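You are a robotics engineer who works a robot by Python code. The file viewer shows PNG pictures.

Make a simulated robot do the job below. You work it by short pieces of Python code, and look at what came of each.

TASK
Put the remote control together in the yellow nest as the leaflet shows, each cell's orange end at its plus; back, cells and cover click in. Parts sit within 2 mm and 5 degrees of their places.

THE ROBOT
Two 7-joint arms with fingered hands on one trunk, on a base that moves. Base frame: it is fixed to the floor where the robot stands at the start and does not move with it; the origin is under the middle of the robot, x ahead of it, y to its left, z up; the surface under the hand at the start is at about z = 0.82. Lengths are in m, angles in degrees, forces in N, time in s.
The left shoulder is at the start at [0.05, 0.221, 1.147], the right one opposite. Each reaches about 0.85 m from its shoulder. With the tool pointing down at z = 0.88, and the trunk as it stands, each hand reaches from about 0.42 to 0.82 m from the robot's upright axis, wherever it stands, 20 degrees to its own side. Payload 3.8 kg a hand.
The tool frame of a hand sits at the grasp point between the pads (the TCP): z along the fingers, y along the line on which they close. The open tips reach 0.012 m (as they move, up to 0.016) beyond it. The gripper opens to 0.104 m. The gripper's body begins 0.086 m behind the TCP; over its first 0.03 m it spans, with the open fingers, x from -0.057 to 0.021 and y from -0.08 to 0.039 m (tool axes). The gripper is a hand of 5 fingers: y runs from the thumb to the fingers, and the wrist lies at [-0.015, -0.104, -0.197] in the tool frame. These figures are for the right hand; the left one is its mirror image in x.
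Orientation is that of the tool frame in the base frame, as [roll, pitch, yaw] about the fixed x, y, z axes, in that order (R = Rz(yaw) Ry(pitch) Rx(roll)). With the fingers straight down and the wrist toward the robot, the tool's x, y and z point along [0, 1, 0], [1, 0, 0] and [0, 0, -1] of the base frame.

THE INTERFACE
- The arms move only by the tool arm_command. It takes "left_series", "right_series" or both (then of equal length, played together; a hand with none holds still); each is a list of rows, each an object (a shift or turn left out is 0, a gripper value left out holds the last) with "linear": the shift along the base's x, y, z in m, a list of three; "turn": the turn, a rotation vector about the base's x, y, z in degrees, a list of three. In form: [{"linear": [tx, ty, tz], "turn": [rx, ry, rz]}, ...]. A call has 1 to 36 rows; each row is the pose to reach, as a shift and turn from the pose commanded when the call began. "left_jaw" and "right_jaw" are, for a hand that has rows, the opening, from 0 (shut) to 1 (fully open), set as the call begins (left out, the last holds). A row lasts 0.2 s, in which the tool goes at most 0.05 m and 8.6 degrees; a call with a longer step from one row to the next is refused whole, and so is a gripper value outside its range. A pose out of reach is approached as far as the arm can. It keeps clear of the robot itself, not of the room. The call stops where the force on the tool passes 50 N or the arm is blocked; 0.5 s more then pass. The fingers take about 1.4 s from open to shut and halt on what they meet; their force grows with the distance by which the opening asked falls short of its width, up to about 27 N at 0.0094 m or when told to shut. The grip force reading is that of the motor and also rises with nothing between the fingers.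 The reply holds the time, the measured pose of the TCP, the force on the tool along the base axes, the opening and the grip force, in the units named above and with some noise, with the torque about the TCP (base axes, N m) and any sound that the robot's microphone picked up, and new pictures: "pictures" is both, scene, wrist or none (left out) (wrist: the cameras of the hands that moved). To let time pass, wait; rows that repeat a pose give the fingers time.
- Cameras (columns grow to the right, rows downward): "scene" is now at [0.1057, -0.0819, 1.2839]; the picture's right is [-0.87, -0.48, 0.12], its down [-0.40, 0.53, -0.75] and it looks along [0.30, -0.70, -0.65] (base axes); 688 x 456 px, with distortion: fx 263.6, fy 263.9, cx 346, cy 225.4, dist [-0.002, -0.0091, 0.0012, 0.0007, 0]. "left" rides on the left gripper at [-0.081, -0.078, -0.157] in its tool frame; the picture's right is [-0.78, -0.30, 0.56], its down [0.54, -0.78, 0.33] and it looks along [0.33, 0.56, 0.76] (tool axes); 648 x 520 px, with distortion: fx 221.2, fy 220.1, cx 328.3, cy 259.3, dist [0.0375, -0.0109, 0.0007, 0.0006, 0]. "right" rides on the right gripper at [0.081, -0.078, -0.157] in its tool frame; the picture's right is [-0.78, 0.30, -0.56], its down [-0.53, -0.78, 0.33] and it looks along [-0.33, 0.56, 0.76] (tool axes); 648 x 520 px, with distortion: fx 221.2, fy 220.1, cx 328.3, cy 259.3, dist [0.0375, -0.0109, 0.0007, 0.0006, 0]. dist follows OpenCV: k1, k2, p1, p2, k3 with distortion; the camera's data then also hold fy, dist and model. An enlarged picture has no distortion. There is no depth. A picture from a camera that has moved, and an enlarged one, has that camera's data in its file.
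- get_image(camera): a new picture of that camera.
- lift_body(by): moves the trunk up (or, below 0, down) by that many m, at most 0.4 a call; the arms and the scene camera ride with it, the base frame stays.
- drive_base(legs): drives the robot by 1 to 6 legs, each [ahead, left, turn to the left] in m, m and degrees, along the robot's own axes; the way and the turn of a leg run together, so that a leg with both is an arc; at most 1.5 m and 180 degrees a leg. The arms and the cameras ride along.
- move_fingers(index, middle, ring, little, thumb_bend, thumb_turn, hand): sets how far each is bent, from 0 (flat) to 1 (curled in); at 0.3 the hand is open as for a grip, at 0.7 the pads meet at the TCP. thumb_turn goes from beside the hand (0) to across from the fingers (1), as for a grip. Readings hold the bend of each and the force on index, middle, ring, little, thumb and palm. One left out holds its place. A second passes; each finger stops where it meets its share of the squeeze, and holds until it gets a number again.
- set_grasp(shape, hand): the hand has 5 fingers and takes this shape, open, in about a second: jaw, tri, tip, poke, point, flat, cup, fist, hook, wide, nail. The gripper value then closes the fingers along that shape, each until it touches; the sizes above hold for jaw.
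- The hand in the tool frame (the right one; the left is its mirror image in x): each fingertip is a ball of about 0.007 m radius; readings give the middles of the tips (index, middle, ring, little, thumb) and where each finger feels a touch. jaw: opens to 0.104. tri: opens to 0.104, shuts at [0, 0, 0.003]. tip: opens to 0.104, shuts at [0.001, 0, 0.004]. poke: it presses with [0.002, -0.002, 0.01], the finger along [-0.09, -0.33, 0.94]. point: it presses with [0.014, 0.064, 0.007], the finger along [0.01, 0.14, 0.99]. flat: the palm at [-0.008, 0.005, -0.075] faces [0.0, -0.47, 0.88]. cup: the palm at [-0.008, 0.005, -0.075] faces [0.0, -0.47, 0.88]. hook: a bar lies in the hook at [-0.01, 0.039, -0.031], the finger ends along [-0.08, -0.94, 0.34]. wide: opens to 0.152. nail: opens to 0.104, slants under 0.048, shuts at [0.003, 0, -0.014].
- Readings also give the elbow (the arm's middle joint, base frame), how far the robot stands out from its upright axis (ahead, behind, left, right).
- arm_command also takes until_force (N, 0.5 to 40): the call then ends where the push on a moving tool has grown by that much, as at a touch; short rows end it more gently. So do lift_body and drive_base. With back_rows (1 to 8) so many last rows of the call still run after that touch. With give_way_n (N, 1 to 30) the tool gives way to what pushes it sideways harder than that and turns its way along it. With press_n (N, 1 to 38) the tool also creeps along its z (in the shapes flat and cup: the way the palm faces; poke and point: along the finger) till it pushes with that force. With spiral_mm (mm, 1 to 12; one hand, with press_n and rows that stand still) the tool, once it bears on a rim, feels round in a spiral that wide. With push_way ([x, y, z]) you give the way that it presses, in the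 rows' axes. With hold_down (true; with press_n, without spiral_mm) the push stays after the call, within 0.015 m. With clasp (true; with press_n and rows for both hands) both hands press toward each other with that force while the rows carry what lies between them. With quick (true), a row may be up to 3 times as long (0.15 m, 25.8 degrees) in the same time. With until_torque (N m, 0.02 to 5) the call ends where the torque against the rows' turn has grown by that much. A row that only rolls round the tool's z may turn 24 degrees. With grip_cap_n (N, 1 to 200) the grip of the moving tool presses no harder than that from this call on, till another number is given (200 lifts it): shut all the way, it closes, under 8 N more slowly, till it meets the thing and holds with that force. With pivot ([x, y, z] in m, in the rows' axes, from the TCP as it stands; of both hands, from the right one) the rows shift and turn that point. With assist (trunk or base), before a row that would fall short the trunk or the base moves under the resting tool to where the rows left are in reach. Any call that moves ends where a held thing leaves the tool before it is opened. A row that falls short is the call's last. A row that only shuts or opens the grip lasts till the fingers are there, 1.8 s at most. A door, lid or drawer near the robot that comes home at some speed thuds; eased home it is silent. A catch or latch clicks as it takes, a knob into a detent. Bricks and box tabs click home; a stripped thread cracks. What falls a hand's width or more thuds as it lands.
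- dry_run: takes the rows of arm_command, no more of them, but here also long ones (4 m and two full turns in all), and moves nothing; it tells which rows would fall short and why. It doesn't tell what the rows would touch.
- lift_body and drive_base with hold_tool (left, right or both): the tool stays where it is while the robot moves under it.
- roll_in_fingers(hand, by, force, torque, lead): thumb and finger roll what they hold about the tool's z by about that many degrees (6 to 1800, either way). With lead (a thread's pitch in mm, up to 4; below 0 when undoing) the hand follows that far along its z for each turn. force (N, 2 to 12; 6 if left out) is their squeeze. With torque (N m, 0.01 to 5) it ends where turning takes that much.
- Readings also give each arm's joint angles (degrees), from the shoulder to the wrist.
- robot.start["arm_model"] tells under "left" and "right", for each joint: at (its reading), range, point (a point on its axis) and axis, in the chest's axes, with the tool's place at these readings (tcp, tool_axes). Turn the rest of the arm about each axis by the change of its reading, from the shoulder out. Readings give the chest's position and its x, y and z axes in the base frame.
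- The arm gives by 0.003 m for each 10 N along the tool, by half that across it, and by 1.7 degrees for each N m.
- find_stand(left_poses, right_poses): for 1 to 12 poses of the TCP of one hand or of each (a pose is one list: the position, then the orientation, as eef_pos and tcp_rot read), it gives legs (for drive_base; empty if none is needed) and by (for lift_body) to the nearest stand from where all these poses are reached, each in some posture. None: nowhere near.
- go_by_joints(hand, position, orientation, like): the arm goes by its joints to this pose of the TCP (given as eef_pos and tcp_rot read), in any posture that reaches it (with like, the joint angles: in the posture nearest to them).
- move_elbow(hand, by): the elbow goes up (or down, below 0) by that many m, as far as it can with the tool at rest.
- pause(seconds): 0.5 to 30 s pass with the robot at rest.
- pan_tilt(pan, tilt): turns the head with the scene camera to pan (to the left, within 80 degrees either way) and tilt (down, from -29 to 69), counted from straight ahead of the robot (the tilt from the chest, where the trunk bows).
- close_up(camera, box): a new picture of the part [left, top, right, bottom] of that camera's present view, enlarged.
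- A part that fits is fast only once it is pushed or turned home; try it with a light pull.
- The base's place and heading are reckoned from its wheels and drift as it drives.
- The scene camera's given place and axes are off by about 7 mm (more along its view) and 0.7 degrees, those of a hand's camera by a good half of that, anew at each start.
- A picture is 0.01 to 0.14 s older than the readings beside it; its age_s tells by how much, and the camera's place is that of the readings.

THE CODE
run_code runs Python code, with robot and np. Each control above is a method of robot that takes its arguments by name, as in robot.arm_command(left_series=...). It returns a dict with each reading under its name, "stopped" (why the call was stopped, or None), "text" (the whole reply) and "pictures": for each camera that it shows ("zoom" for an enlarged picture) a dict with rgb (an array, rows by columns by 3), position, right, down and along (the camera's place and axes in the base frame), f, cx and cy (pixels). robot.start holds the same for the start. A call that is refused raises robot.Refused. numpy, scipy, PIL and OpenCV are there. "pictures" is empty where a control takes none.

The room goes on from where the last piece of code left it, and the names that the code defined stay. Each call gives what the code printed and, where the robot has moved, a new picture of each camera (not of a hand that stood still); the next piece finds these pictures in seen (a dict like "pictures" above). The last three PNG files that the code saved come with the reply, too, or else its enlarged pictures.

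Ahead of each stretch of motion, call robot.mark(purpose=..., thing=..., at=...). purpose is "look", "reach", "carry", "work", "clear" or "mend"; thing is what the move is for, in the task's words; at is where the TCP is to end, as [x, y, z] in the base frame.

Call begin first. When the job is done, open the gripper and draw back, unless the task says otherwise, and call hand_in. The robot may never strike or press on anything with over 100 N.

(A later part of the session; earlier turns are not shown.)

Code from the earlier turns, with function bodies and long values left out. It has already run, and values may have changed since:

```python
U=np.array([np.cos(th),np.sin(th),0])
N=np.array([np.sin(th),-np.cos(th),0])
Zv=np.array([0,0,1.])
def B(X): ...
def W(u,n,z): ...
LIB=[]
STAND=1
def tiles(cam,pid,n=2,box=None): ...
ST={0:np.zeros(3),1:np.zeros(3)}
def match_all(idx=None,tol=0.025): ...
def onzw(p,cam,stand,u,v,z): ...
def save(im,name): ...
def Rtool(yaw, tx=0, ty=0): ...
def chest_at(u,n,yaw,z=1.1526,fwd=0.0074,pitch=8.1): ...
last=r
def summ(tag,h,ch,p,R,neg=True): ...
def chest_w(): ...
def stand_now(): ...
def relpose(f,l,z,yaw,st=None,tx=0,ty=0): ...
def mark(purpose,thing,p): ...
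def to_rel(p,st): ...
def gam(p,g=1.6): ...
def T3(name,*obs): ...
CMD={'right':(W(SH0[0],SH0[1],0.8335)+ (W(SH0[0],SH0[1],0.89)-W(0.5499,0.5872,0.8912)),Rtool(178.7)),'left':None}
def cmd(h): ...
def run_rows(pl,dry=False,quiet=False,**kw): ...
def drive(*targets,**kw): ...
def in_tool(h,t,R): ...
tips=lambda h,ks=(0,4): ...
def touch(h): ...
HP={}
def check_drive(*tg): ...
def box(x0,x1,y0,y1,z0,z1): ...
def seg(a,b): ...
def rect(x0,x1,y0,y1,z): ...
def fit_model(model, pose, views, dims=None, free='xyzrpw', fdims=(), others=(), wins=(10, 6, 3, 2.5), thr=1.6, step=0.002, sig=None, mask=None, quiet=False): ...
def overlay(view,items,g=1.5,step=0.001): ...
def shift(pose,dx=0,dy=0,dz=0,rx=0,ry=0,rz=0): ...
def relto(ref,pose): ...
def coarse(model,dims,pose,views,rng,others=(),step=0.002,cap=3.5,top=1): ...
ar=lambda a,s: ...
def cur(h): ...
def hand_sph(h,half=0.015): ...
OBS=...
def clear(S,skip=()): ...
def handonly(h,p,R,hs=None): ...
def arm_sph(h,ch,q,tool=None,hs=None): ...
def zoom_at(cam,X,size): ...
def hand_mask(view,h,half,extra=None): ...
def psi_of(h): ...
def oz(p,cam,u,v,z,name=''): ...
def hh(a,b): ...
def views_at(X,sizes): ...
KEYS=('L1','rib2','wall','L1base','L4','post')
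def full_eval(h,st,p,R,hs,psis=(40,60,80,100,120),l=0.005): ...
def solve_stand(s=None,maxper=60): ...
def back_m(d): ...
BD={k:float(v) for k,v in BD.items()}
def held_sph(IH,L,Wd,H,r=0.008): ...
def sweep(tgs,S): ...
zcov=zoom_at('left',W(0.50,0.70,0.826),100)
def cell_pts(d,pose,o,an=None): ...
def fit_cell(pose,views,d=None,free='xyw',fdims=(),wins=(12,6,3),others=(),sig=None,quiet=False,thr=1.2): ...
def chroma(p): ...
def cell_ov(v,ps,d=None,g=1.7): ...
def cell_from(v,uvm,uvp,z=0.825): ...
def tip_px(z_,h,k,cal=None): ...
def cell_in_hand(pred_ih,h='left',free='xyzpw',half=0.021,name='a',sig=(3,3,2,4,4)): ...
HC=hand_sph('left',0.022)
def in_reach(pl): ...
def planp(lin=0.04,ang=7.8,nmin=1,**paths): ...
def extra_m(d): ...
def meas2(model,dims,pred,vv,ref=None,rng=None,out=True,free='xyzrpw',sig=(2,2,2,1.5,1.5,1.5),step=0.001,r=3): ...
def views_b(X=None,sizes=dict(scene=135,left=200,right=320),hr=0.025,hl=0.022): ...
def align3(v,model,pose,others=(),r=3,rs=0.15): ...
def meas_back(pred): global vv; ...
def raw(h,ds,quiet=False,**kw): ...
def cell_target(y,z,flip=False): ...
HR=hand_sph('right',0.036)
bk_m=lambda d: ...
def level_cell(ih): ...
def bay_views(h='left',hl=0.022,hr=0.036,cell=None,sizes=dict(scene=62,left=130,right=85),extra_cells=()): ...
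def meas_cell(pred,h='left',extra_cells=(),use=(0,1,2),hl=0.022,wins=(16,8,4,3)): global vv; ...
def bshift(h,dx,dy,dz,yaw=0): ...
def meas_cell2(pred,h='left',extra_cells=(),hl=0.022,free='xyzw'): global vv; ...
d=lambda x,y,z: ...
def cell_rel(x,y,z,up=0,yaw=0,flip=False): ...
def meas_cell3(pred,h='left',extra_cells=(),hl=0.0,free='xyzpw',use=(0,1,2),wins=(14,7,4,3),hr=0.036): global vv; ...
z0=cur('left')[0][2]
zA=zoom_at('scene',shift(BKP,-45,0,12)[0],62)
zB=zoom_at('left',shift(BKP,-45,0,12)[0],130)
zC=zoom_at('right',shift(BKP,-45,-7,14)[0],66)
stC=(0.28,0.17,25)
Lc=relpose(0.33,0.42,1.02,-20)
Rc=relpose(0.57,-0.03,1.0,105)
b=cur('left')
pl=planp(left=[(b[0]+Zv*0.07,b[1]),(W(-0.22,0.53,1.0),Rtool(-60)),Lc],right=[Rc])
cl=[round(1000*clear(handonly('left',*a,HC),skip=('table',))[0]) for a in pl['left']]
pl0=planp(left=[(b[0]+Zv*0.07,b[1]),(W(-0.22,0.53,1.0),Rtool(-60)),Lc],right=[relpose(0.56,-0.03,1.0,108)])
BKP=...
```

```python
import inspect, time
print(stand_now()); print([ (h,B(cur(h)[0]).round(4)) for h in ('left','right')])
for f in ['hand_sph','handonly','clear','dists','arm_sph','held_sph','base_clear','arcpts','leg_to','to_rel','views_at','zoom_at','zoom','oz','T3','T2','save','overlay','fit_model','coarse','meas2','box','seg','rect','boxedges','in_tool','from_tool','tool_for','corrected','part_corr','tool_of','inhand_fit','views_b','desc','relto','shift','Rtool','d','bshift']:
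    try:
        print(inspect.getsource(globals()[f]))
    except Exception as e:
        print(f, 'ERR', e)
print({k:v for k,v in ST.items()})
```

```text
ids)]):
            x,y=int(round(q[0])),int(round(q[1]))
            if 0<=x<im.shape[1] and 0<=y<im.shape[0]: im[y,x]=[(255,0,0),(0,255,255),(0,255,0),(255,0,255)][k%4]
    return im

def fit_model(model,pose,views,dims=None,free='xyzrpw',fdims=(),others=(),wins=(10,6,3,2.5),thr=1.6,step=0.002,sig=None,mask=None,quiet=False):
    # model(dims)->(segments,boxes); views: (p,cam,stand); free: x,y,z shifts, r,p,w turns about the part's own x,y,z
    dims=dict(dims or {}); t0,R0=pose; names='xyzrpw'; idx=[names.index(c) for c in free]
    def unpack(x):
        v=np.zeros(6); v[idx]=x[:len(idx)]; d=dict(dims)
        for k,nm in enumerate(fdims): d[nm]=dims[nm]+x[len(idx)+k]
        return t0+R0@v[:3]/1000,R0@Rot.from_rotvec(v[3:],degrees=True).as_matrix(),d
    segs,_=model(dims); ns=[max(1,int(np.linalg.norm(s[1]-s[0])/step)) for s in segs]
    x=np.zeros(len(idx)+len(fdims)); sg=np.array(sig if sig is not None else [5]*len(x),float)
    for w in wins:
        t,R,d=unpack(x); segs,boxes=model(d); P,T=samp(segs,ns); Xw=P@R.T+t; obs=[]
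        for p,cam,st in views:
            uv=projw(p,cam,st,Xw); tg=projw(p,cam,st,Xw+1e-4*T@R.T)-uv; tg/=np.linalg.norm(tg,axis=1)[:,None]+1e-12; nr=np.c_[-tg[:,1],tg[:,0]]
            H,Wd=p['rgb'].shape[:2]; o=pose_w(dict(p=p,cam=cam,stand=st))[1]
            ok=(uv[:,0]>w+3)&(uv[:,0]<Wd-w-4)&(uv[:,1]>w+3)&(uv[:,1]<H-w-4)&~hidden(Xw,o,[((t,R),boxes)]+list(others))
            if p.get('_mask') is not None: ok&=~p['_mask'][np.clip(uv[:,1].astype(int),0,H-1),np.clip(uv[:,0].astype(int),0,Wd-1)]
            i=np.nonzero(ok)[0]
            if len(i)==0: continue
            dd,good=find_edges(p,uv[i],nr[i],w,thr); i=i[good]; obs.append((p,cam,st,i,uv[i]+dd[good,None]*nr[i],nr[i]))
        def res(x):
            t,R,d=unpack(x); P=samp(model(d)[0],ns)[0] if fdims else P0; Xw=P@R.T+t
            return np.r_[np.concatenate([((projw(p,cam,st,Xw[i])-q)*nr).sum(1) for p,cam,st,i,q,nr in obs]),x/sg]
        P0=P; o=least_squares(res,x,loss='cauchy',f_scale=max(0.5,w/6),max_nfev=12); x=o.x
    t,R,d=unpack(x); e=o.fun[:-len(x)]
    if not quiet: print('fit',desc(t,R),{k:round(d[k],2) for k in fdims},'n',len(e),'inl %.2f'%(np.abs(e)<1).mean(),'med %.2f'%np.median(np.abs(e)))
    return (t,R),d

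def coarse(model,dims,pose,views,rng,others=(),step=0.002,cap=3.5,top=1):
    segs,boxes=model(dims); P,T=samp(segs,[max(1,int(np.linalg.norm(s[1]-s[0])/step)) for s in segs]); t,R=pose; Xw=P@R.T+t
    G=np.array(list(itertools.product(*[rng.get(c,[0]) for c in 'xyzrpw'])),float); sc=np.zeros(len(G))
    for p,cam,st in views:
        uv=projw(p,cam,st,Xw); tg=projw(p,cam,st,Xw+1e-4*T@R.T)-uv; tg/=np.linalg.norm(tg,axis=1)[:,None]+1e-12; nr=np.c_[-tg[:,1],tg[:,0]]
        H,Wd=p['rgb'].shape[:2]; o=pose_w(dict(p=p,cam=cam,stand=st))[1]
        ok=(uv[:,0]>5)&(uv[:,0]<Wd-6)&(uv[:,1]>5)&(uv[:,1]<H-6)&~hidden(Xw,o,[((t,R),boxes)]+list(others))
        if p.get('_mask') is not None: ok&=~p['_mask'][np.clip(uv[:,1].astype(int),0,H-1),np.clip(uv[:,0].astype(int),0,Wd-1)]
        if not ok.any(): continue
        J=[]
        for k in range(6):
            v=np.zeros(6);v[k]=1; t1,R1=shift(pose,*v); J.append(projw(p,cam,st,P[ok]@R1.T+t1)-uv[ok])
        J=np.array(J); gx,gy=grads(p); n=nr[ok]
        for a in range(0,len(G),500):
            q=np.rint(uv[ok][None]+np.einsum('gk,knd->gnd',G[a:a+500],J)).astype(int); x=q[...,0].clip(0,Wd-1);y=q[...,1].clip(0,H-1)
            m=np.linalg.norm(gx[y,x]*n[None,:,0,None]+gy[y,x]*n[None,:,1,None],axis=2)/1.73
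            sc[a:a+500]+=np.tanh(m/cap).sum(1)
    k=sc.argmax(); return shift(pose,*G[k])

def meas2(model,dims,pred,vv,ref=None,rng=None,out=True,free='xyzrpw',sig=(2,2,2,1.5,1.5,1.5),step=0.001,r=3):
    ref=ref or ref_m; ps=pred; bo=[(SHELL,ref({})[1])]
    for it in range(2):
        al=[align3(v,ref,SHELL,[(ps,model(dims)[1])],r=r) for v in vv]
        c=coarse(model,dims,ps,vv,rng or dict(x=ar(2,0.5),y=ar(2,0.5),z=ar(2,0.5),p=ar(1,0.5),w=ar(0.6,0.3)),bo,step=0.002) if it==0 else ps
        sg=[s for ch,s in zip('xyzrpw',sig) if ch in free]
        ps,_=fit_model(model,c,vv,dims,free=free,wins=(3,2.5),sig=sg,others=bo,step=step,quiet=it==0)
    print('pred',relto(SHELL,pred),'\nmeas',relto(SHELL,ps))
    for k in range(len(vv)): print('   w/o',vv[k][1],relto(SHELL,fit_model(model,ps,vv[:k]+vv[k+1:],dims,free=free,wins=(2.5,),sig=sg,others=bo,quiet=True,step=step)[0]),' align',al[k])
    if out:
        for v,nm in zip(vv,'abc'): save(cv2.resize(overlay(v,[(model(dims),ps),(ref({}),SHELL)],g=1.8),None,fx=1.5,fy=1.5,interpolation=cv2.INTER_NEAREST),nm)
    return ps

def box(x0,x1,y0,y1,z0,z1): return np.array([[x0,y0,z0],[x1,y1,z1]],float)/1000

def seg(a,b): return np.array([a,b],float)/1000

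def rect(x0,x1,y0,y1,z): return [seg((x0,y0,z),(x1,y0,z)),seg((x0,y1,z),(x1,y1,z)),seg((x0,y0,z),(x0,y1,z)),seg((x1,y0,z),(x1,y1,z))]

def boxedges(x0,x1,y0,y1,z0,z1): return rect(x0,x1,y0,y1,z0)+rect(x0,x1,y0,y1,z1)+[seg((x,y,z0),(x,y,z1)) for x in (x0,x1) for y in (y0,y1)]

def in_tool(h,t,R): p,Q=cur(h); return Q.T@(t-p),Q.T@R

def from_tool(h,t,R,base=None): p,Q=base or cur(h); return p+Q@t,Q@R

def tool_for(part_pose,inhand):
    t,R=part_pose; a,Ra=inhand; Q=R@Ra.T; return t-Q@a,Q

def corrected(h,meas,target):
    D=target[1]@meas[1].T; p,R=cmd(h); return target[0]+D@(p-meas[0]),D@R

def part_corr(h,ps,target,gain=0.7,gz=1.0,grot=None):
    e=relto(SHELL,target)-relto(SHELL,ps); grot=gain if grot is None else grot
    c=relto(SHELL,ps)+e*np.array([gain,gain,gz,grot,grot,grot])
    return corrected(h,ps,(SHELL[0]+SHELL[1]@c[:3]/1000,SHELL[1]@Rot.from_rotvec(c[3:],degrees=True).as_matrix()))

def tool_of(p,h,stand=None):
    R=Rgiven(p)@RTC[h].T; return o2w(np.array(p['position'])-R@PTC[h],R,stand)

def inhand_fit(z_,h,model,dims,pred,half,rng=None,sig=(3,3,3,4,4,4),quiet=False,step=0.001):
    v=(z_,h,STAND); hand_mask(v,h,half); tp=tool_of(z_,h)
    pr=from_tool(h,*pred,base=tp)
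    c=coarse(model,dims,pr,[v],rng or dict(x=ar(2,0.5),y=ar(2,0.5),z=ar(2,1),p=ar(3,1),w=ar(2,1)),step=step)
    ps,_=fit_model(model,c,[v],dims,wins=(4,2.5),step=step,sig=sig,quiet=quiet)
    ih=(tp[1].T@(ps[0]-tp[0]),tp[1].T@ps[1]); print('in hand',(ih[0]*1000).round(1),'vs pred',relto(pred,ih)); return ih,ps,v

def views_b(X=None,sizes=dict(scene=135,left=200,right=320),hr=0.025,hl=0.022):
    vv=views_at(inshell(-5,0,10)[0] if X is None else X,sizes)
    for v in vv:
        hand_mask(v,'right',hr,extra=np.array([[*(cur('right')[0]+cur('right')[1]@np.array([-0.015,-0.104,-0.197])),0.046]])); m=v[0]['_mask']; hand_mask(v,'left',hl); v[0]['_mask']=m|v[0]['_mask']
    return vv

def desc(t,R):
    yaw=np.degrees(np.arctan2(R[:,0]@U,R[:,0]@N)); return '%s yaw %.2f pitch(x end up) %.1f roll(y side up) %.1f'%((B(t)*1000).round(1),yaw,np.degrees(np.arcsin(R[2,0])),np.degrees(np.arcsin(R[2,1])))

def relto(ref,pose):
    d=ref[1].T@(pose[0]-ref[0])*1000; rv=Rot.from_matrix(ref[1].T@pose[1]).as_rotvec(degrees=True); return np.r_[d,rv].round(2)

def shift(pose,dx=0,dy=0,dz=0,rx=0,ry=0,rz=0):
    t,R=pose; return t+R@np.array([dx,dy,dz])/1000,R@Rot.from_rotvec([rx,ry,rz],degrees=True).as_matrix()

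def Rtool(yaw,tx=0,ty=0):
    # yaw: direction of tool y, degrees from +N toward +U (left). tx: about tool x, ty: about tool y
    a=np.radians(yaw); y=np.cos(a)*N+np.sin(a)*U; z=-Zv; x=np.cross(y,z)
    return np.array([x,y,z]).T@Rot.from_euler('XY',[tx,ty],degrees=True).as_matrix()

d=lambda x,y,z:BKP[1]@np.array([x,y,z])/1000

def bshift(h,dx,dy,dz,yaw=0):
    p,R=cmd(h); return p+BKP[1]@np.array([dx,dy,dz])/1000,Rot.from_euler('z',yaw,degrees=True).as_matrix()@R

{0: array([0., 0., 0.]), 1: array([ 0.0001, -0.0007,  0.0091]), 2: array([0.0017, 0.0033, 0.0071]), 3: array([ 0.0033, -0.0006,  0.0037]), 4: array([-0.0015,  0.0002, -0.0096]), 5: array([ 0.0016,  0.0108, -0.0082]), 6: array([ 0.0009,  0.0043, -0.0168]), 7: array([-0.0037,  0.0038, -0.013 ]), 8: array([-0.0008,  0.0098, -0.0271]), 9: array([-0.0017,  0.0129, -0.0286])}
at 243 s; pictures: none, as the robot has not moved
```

```python
print(np.round(stand_now(),3)); print([ (h,B(cur(h)[0]).round(4)) for h in ('left','right')])
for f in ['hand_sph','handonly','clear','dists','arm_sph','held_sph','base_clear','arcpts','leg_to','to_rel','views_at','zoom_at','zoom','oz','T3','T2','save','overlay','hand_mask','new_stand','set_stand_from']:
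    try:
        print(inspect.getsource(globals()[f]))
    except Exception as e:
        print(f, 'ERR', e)
print(OBS); print(KEYS)
```

```text
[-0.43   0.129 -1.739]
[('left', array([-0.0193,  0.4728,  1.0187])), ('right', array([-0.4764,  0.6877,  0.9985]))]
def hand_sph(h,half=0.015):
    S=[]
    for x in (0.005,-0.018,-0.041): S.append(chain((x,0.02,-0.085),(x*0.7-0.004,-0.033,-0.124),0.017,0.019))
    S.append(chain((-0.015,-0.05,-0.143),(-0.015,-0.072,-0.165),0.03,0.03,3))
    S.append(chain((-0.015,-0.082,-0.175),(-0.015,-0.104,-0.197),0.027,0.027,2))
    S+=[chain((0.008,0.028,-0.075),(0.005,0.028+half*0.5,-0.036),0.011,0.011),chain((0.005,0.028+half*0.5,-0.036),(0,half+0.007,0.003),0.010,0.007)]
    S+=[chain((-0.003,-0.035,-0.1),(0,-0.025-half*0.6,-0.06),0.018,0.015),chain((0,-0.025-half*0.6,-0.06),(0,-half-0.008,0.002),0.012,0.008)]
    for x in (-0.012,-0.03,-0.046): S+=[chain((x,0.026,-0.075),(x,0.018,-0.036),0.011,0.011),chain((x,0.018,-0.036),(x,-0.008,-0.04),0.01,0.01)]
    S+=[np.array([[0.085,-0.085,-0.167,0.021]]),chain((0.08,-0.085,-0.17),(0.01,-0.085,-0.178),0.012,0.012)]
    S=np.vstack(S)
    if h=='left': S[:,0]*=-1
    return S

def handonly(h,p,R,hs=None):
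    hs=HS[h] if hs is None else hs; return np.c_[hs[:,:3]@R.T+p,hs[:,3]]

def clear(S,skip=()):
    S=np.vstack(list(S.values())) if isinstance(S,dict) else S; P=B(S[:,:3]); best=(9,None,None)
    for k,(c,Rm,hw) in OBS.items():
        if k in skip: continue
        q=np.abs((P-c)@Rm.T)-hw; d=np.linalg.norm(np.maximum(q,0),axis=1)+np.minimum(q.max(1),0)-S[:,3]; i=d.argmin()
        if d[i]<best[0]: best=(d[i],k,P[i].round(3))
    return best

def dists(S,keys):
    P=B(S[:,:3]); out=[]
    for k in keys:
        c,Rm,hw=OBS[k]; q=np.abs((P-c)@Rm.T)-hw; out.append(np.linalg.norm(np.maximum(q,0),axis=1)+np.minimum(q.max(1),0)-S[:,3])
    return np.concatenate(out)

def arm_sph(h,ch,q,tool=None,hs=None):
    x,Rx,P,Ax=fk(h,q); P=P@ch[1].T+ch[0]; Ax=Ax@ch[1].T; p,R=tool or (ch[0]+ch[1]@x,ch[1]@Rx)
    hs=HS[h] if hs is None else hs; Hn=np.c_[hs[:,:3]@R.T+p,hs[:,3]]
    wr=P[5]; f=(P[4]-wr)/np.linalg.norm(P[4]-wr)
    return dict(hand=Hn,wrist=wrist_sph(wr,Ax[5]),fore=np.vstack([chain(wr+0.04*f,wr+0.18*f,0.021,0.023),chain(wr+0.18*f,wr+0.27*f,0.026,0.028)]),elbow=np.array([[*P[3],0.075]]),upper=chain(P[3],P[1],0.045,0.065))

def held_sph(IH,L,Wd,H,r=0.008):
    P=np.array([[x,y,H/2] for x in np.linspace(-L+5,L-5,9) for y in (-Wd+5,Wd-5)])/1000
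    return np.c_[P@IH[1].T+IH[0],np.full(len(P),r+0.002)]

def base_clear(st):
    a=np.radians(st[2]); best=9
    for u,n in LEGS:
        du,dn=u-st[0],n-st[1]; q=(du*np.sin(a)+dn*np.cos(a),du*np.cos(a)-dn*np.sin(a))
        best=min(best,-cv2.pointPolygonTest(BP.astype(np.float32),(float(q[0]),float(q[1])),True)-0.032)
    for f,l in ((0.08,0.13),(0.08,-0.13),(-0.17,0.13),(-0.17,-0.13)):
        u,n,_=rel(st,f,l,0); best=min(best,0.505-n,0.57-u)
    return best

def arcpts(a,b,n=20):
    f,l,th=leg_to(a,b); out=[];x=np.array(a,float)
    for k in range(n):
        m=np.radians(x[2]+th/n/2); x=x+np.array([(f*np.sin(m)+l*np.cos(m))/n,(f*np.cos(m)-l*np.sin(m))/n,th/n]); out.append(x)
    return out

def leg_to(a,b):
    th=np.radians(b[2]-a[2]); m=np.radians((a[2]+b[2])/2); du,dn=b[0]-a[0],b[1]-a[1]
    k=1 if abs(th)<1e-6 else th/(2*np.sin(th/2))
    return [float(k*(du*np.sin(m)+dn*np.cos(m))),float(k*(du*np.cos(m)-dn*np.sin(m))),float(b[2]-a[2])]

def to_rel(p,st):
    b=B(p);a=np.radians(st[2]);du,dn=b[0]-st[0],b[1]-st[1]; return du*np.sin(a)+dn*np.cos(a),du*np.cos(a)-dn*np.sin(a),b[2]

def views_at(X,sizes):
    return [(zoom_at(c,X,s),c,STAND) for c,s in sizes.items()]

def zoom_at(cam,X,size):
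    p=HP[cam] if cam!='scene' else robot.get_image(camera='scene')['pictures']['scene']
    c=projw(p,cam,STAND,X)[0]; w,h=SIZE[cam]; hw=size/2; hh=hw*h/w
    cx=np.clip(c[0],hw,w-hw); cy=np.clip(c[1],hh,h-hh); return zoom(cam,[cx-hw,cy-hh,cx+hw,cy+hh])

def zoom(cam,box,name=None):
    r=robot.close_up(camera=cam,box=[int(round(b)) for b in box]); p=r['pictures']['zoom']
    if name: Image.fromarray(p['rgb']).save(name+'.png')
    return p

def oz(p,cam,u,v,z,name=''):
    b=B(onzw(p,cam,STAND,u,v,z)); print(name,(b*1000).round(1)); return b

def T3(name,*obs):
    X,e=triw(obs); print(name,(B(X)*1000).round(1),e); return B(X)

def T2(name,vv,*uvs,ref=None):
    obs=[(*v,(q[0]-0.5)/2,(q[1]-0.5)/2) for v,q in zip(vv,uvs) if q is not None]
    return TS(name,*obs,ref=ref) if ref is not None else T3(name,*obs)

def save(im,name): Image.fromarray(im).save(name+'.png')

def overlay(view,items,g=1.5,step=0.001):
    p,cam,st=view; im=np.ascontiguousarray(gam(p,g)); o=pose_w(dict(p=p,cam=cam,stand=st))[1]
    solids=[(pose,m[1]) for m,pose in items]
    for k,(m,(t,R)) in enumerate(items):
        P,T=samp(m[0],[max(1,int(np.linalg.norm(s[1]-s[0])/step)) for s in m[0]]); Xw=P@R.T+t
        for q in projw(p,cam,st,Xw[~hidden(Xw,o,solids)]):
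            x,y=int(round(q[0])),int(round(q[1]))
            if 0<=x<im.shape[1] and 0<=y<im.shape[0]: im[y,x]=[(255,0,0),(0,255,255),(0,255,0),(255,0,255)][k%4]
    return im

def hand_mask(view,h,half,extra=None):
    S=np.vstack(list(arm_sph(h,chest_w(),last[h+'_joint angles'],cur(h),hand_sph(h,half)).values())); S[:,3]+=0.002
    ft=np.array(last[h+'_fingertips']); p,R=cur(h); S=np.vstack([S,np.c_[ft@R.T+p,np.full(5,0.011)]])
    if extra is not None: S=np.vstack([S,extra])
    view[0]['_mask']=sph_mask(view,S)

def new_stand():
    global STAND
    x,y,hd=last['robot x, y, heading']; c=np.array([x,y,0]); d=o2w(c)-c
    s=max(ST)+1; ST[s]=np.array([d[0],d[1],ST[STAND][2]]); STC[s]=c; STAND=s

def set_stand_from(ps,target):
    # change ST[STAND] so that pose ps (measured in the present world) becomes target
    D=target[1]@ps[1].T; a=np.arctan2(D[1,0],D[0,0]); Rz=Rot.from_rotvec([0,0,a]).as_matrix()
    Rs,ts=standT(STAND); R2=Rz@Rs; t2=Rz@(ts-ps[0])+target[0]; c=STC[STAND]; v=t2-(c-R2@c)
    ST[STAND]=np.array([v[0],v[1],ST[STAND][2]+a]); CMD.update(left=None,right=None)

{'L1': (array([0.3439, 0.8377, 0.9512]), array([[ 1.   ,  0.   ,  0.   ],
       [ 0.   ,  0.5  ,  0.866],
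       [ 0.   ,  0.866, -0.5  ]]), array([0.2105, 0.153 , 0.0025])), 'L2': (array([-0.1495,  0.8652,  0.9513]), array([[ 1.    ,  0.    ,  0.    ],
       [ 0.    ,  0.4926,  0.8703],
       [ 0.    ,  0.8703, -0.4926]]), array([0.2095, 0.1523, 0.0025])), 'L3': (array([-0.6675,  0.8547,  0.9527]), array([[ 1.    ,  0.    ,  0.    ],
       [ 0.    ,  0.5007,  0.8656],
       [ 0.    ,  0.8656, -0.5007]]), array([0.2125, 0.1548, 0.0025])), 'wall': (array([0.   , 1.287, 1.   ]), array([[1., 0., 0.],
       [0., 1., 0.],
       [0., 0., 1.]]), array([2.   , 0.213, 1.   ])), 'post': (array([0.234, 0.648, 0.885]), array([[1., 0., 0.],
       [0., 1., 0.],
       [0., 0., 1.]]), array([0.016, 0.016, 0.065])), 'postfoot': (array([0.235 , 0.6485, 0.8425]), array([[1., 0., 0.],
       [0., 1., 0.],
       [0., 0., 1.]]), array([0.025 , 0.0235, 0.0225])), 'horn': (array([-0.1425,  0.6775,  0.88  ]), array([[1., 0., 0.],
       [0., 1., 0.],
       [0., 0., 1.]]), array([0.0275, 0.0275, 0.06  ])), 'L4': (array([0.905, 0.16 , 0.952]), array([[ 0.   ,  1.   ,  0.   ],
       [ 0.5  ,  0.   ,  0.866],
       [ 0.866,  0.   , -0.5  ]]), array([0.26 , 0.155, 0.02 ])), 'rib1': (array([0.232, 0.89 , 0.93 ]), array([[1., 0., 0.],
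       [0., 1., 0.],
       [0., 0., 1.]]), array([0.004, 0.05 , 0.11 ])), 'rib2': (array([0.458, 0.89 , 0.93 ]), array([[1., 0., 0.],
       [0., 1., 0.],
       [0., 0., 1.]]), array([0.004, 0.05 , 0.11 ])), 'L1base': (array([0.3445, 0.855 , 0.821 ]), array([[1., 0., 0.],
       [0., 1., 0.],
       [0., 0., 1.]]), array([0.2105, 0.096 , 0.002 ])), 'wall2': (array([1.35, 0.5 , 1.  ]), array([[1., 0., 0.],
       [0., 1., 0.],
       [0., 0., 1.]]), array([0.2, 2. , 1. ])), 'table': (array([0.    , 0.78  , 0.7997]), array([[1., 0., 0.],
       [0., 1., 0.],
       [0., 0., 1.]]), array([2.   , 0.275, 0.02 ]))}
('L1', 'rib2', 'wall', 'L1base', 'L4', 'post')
at 243 s; pictures: none, as the robot has not moved
```

```python
tg=[(0.0,0.10,10),(0.29,0.19,27)]
check_drive(*tg)
for h in ('left','right'):
    S=np.vstack(list(arm_sph(h,chest_w(),last[h+'_joint angles'],cur(h),hand_sph(h,0.035 if h=='right' else 0.01)).values()))
    print(h,sweep(tg,S), np.round(to_rel(cur(h)[0],stand_now()),3))
st=(0.29,0.19,27)
ch=chest_at(*st,z=1.1526)
for z in (0.99,0.9,0.832):
    summ('cover z%.2f'%z,'right',ch,(0.5055,0.698,z),Rtool(137))
    summ('cover z%.2f'%z,'right',ch,(0.5055,0.698,z),Rtool(137),neg=False)
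print(last['right_joint angles'])
print(full_eval('right',st,W(0.5055,0.698,0.832),Rtool(137),hand_sph('right',0.035),psis=(-120,-100,-80,-60,-40,40,60,80,100,120)))
print(psi_of('right') if True else '')
```

```text
(0.0, 0.1, 10) clear 0.16
(0.29, 0.19, 27) clear 0.073
left ((56, 'L4'), (56, 'L4')) [0.332 0.421 1.019]
right ((39, 'post'), (94, 'rib2')) [ 0.56  -0.029  0.999]
cover z0.99 psi 20 120 best 90 [102.  24. -89.  62. 127. -82. -73.] m 33.0 elbow [0.16 0.62 1.17]
cover z0.99 psi 20 140 best 100 [ 108.   23. -100.   62.  -43.   78.  104.] m 37.0 elbow [0.16 0.62 1.19]
cover z0.90 psi 10 120 best 90 [ 93.  24. -91.  62. 124. -76. -78.] m 39.0 elbow [0.16 0.62 1.12]
cover z0.90 psi 10 140 best 100 [  99.   23. -102.   62.  -47.   72.   99.] m 43.0 elbow [0.16 0.62 1.15]
cover z0.83 psi -30 120 best 90 [ 87.  21. -92.  57. 122. -72. -83.] m 42.0 elbow [0.17 0.61 1.09]
cover z0.83 psi -20 140 best 100 [  92.   21. -103.   57.  -48.   68.   94.] m 44.0 elbow [0.17 0.62 1.11]
[89.8, 19.5, -64.2, 60.7, 106.2, -91.8, -65.6]
[(40, 22, 57, 22, 18, 13), (60, 31, 57, 22, 18, 44), (80, 40, 57, 22, 18, 65), (100, 32, 57, 22, 19, 64), (120, 11, 57, 22, 22, 63)]
(np.float64(66.30511701399594), np.float64(0.5651985879999852))
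at 243 s; pictures: none, as the robot has not moved
```

```python
mark('reach','battery cover',W(0.5055,0.698,0.833))
r=drive(*tg)
print([ (h,B(cur(h)[0]).round(4)) for h in ('left','right')])
```

```text
t 247.8 stopped: None
  left [0.8113 0.2863 1.0185] yaw 7.6 tilt [ 0.1 -0.1] F [1.1 1.1 0.6] w 0.0105 g 0.1 ff [0.0, 0.0, 0.0, 0.0, 0.1, 0.0] 
     q [-21.1, 53.1, 64.9, 129.5, 87.7, -95.1, -9.9] elb [ 0.693 -0.044  1.004]
  right [0.5175 0.6976 0.9976] yaw 135.5 tilt [-0.1  0.3] F [ 0.3 -0.3  0.3] w 0.0708 g 0.1 ff [0.0, 0.0, 0.0, 0.0, 0.1, 0.0] 
     q [89.8, 19.6, -64.2, 60.8, 106.1, -91.7, -65.5] elb [0.181 0.619 1.117]
stand [ 0.282  0.188 27.761] out [0.664, 0.36, 0.533, 0.372]
[('left', array([0.8113, 0.2863, 1.0185])), ('right', array([0.5175, 0.6976, 0.9976]))]
at 248 s; pictures: scene, right, left
```

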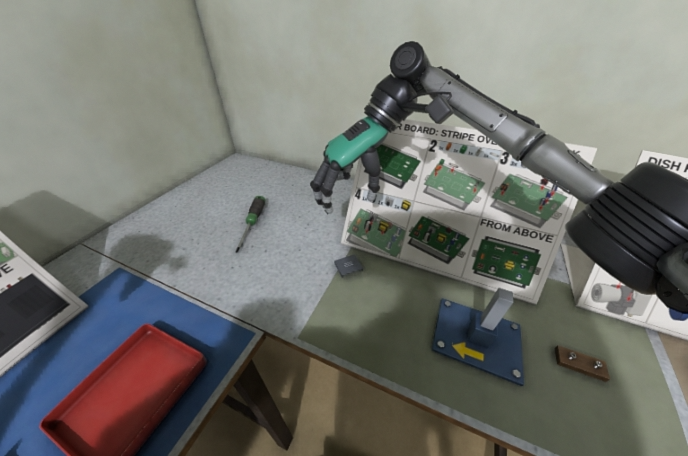

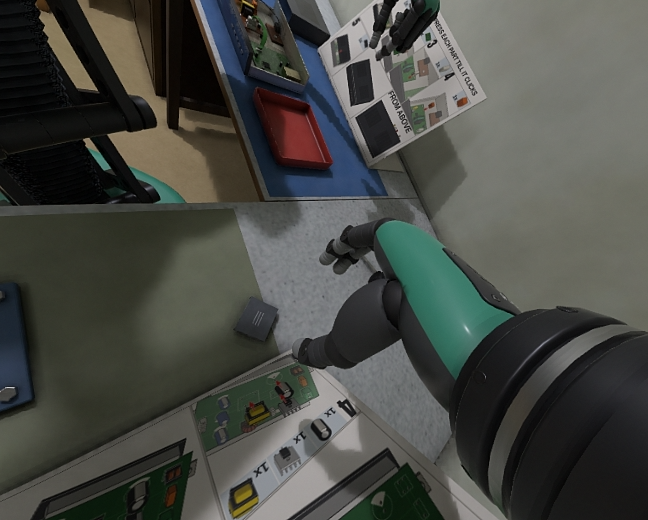

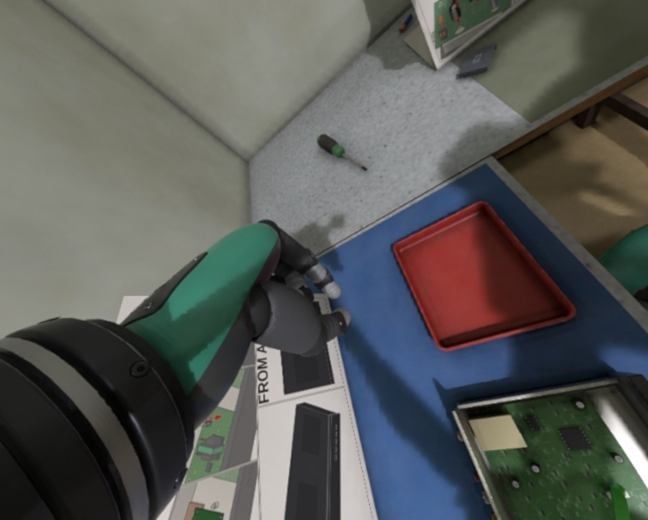

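```python
pid=max(e['pid'] for e in LIB)+1 if all(isinstance(e['pid'],(int,np.integer)) for e in LIB) else 'cov10'
print(pid,len(LIB))
t0=time.time()
for c in ('scene','right','left'):
    HP[c]=robot.get_image(camera=c)['pictures'][c] if c!='scene' else HP.get(c)
    tiles(c,pid)
match_all(tol=0.04); solve_stand(); print(time.time()-t0)
vv=views_at(W(0.5055,0.698,0.825),dict(scene=70,right=90,left=80))
for v,nm in zip(vv,'abc'): save(gam(v[0],1.6),nm)
```

```text
cov10 183
n 5226 shift [-3.4 -4. ] deg -0.51 med mm 0.61 stand [ 0.277   0.1901 27.2489]
16.47329330444336
at 248 s; pictures: a.png, b.png, c.png
```

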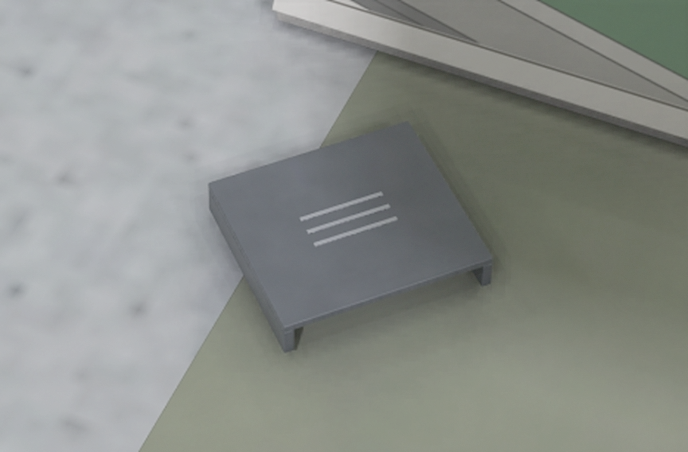

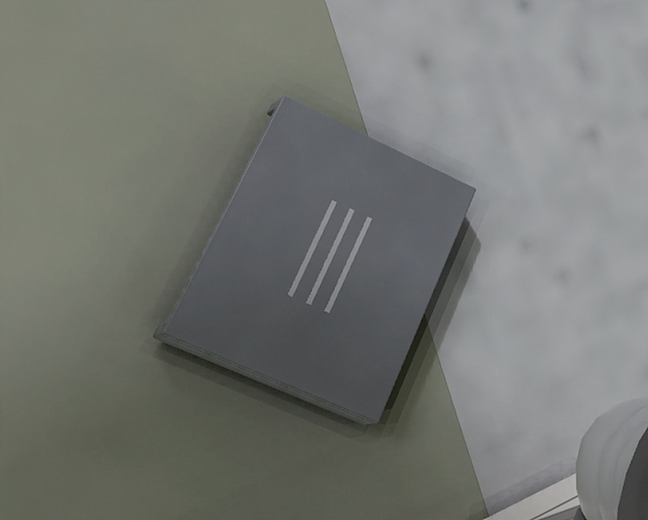

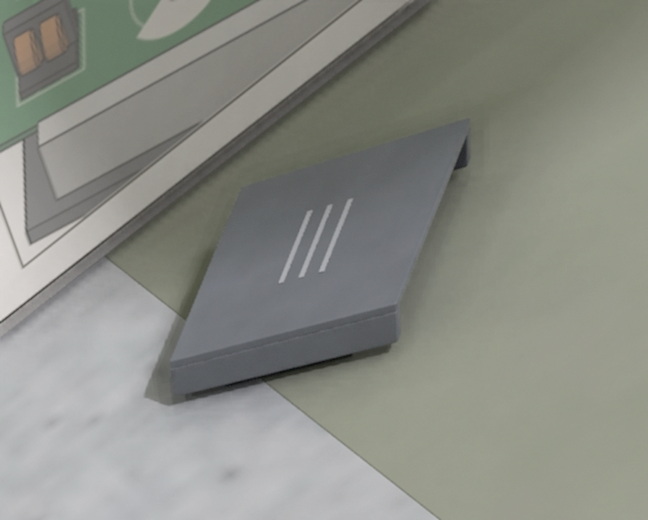

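```python
S_,R_,L_=vv
# corners of the top: scene A(209,184) B(408,122) C(493,259) D(284,328)
A_=T3('A',(*S_,209,184),(*R_,476,189),(*L_,171,362))
B_=T3('B',(*S_,408,122),(*R_,377,421),(*L_,243,187))
C_=T3('C',(*S_,493,259),(*R_,159,334),(*L_,470,120))
D_=T3('D',(*S_,284,328),(*R_,285,96),(*L_,396,305))
for a,b in ((A_,B_),(B_,C_),(C_,D_),(D_,A_)): print(np.linalg.norm(a-b)*1000, np.degrees(np.arctan2((b-a)[0],(b-a)[1])))
print((A_+B_+C_+D_)/4)
for v,nm in zip(views_at(W(0.5055,0.698,0.825),dict(scene=48,right=60,left=50)),'abc'): save(gam(v[0],2.0),nm)
```

```text
A [539.3 694.6 828.7] [1.0, 0.4, 0.7]
B [505.4 731.1 828.8] [1.0, 0.3, 0.8]
C [472.2 701.  828.2] [0.7, 0.4, 1.0]
D [506.4 664.2 828.6] [1.0, 0.4, 0.7]
49.78151407837582 -42.8161235910929
44.86663044232214 -132.17580459593074
50.21356767596403 137.133743834317
44.81591352720628 47.27376699842516
[0.5058 0.6977 0.8286]
at 248 s; pictures: a.png, b.png, c.png
```

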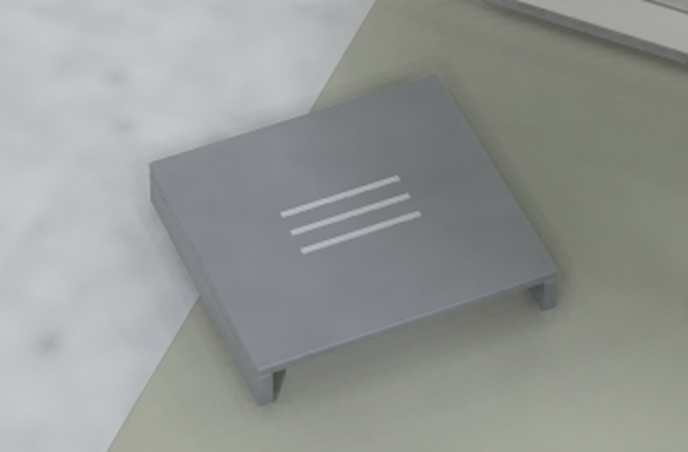

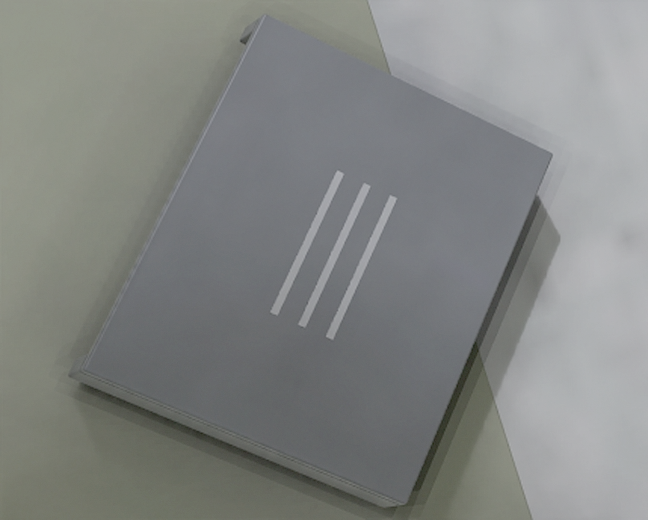

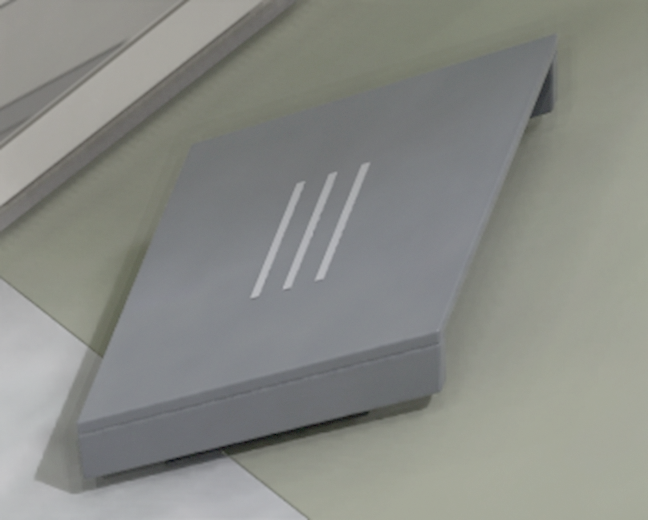

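```python
print(BD)
KD=dict(L=22.45,Wd=25.0,H=7.0,t=1.5,sk=2.4,ll=10.0,ls=4.0,lw=0.6)
def cover_m(d):
    d={**KD,**d}; L,Wd,H,t,sk,ll,ls,lw=[d[k] for k in ('L','Wd','H','t','sk','ll','ls','lw')]
    # origin at the middle of the top face, x along the remote, y across the skirts
    S=rect(-L,L,-Wd,Wd,0)
    for s in (-1,1):
        S+=[seg((-L,s*Wd,-H),(L,s*Wd,-H))]
        for x in (-L,L): S+=[seg((x,s*Wd,0),(x,s*Wd,-H)),seg((x,s*(Wd-sk),-t),(x,s*(Wd-sk),-H)),seg((x,s*Wd,-H),(x,s*(Wd-sk),-H))]
    for x in (-ls,0,ls): S+=[seg((x-lw,-ll,0),(x-lw,ll,0)),seg((x+lw,-ll,0),(x+lw,ll,0))]
    e=0.05
    return S,[box(-L+e,L-e,-Wd+e,Wd-e,-t,-e),box(-L+e,L-e,Wd-sk+e,Wd-e,-H+e,-e),box(-L+e,L-e,-Wd+e,-Wd+sk-e,-H+e,-e)]
def Rpart(yaw_y):
    a=np.radians(yaw_y); y=np.cos(a)*N+np.sin(a)*U; return np.array([np.cross(y,Zv),y,Zv]).T
vv=views_at(W(0.5055,0.698,0.825),dict(scene=60,right=75,left=62))
COV=(W(0.5058,0.6977,0.8286),Rpart(137.2))
COV,dd=fit_model(cover_m,COV,vv,KD,free='xyzrpw',fdims=('L','Wd','H','sk','ll','ls','lw'),wins=(8,5,3),step=0.001,sig=[3]*6+[2]*7)
for v,nm in zip(vv,'abc'): save(overlay(v,[(cover_m(dd),COV)],g=1.8,step=0.0005),nm)
```

```text
{'L': 85.0, 'Wd': 25.0, 'H': 14.5, 'x0': -68.50318145078504, 'x1': -22.555598002888928, 'ds': 8.784338981350565, 'df': 12.728712253093029, 'dd': 7.647500952256753, 'hh': 14.591618435222129, 'ts': 2.5, 'td': 1.45, 'cx': -45.45597532870776, 'px': 13.19479133514229, 'py': 7.122747368019286, 'q': 4.9427291570054335, 'qx': 5.821583016781407}
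fit [505.9 697.5 829.5] yaw 47.38 pitch(x end up) -0.0 roll(y side up) -0.2 {'L': np.float64(22.45), 'Wd': np.float64(24.95), 'H': np.float64(8.7), 'sk': np.float64(2.89), 'll': np.float64(10.03), 'ls': np.float64(4.01), 'lw': np.float64(0.51)} n 851 inl 0.87 med 0.18
at 248 s; pictures: a.png, b.png, c.png
```

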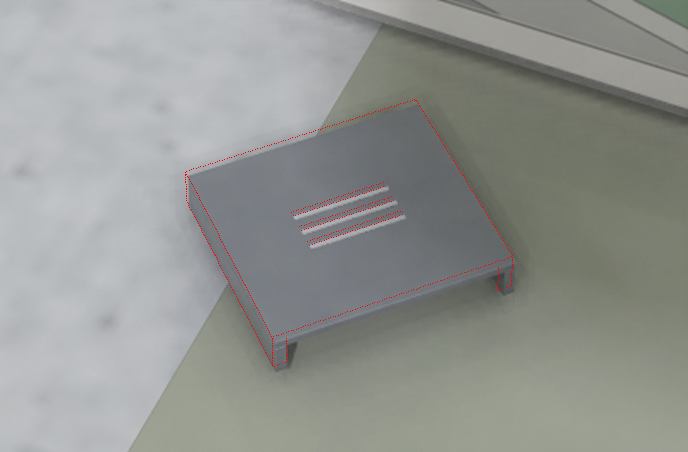

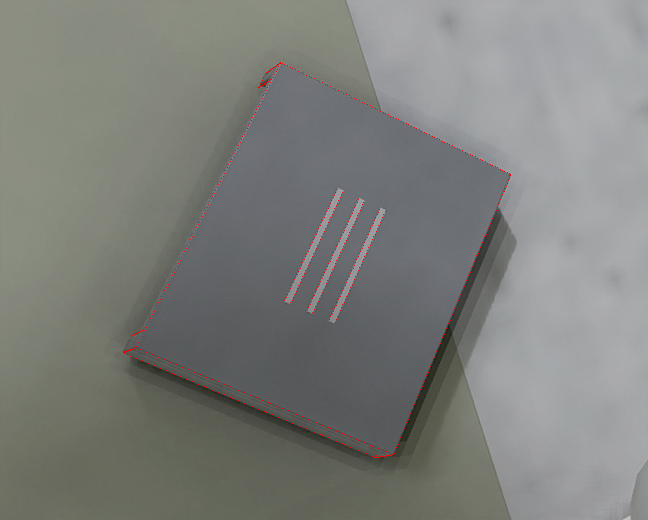

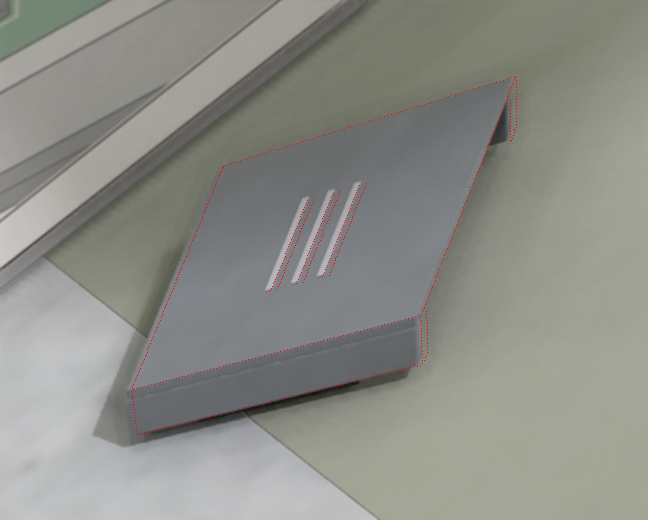

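```python
KD.update(L=22.45,Wd=25.0,H=8.7,sk=2.5,ll=10.0,ls=4.0,lw=0.5)
touch('right')
Rg=Rtool(137.3); pc=W(0.5058,0.6977,0.8385)
pl=planp(right=[(W(0.5058,0.6977,0.90),Rg),(pc,Rg)])
print(len(pl['right']),in_reach(pl))
hs=hand_sph('right',0.036)
print([ (round(1000*clear(handonly('right',p,R,hs),skip=('table',))[0]),clear(handonly('right',p,R,hs),skip=('table',))[1]) for p,R in pl['right']])
```

```text
right tips [[0.0089, 0.0415, 0.0045], [-0.0077, 0.0424, 0.0042], [-0.025, -0.0069, -0.0549], [-0.0364, -0.0073, -0.0617], [0.0003, -0.0431, 0.0032]] []
5 True
[(91, 'rib2'), (68, 'rib2'), (49, 'rib2'), (30, 'rib2'), (24, 'L1base')]
at 248 s; pictures: scene
```

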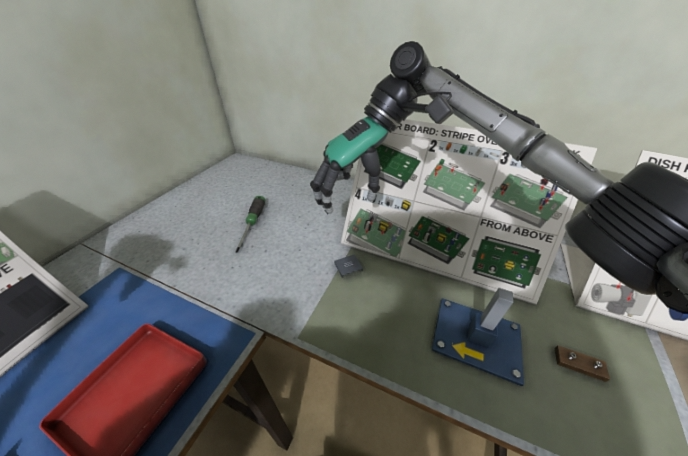

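```python
pl=planp(right=[(W(0.5058,0.6977,0.90),Rg),(W(0.5058,0.6977,0.852),Rg),(pc,Rg)],lin=0.035)
r=run_rows(pl,right_jaw=0.62)
HP['right']=robot.get_image(camera='right')['pictures']['right']
vv=views_at(COV[0],dict(scene=70,right=150))
for v in vv: hand_mask(v,'right',0.032)
for v in vv:
    c=coarse(cover_m,KD,COV,[v],dict(x=ar(3,0.5),y=ar(3,0.5),w=ar(2,1)))
    ps,_=fit_model(cover_m,c,[v],KD,free='xyw',wins=(4,2.5),step=0.001)
    a,Ra=in_tool('right',*ps); print(v[1],(a*1000).round(1),np.degrees(np.arctan2(Ra[0,1],Ra[1,1])).round(1))
    save(overlay(v,[(cover_m(KD),ps)],g=1.6),v[1])
```

```text
t 250.0 stopped: None
  right [0.503  0.6982 0.8375] yaw 137.0 tilt [ 0.1 -0.2] F [ 0.1 -0.7 -0.4] w 0.0653 g 0.0 ff [0.0, 0.1, 0.0, 0.0, 0.0, 0.0] 
     q [75.4, 18.9, -67.8, 58.0, 100.3, -81.1, -77.9] elb [0.166 0.605 1.046]
  > right joints allow a turn about the tool's z of: [220.0, -30.0]
fit [505.1 696.7 829.5] yaw 47.49 pitch(x end up) -0.0 roll(y side up) -0.2 {} n 305 inl 0.69 med 0.53
scene [-0.5  2.5  8. ] 0.5
fit [505.3 697.3 829.5] yaw 47.25 pitch(x end up) -0.0 roll(y side up) -0.2 {} n 334 inl 0.91 med 0.20
right [-1.   2.3  8. ] 0.3
at 250 s; pictures: scene, right, scene.png, right.png
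```

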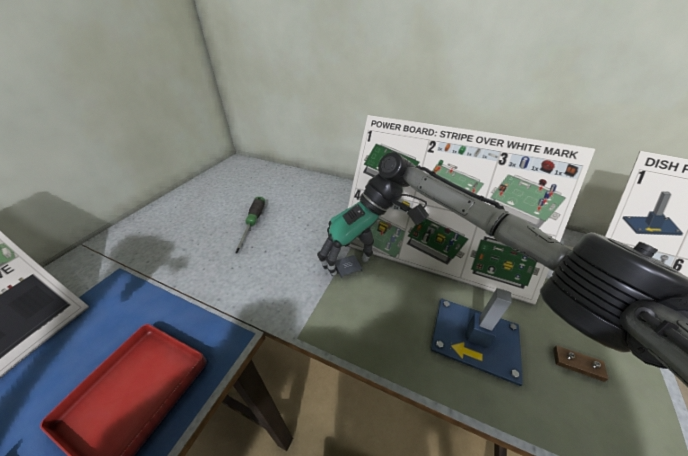

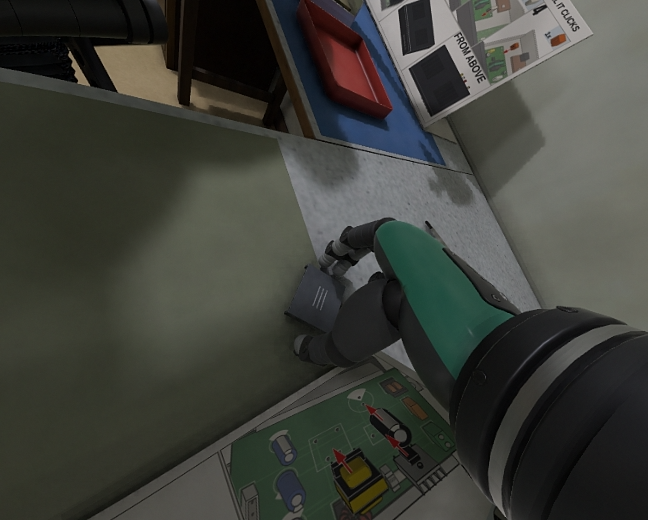

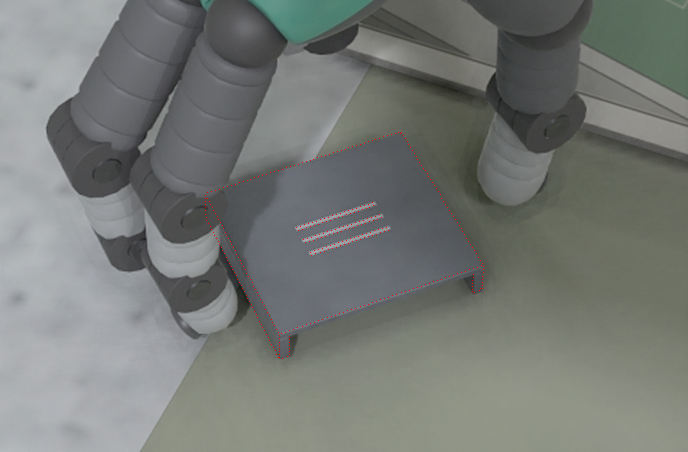

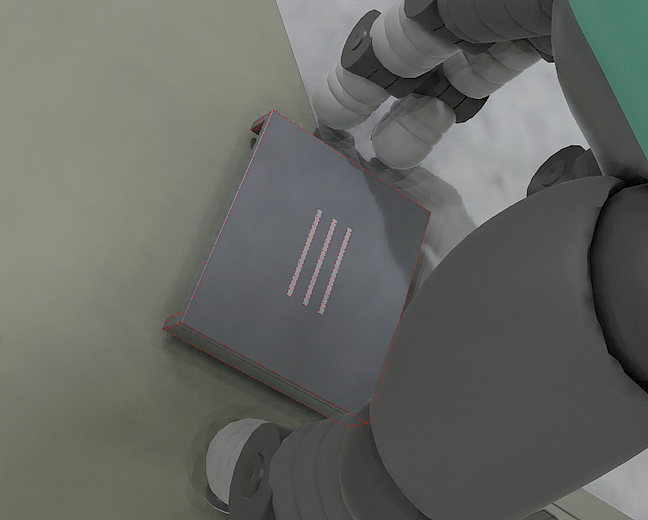

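```python
p,R=cur('right'); print(B(p).round(4), B(cmd('right')[0]).round(4))
lat=R@np.array([-0.0007,0.002,0])
r=raw('right',[lat*0.8+[0,0,-0.002],lat+[0,0,-0.004],lat+[0,0,-0.006],lat+[0,0,-0.008]],until_force=1.5)
touch('right')
a,Ra=in_tool('right',*ps); print((a*1000).round(1))
```

```text
[0.503  0.6982 0.8375] [0.5058 0.6977 0.8385]
t 251.2 stopped: None
  right [0.505  0.6976 0.8319] yaw 137.0 tilt [ 0.1 -0.1] F [-0.8 -0.4  1.4] w 0.0652 g 0.1 ff [0.0, 0.8, 0.0, 0.1, 0.0, 0.1] 
     q [75.1, 18.4, -67.8, 57.1, 100.1, -80.9, -78.4] elb [0.171 0.604 1.046]
  > right joints allow a turn about the tool's z of: [220.0, -30.0]
right tips [[0.0097, 0.0394, 0.0042], [-0.0088, 0.039, 0.0039], [-0.0249, -0.0085, -0.0561], [-0.036, -0.008, -0.0618], [0.0004, -0.0402, 0.0034]] ['right_touch: [-, [-0.0135, 0.0393, 0.0121], -, -, -]']
[0.  0.4 2.4]
at 251 s; pictures: scene, right
```

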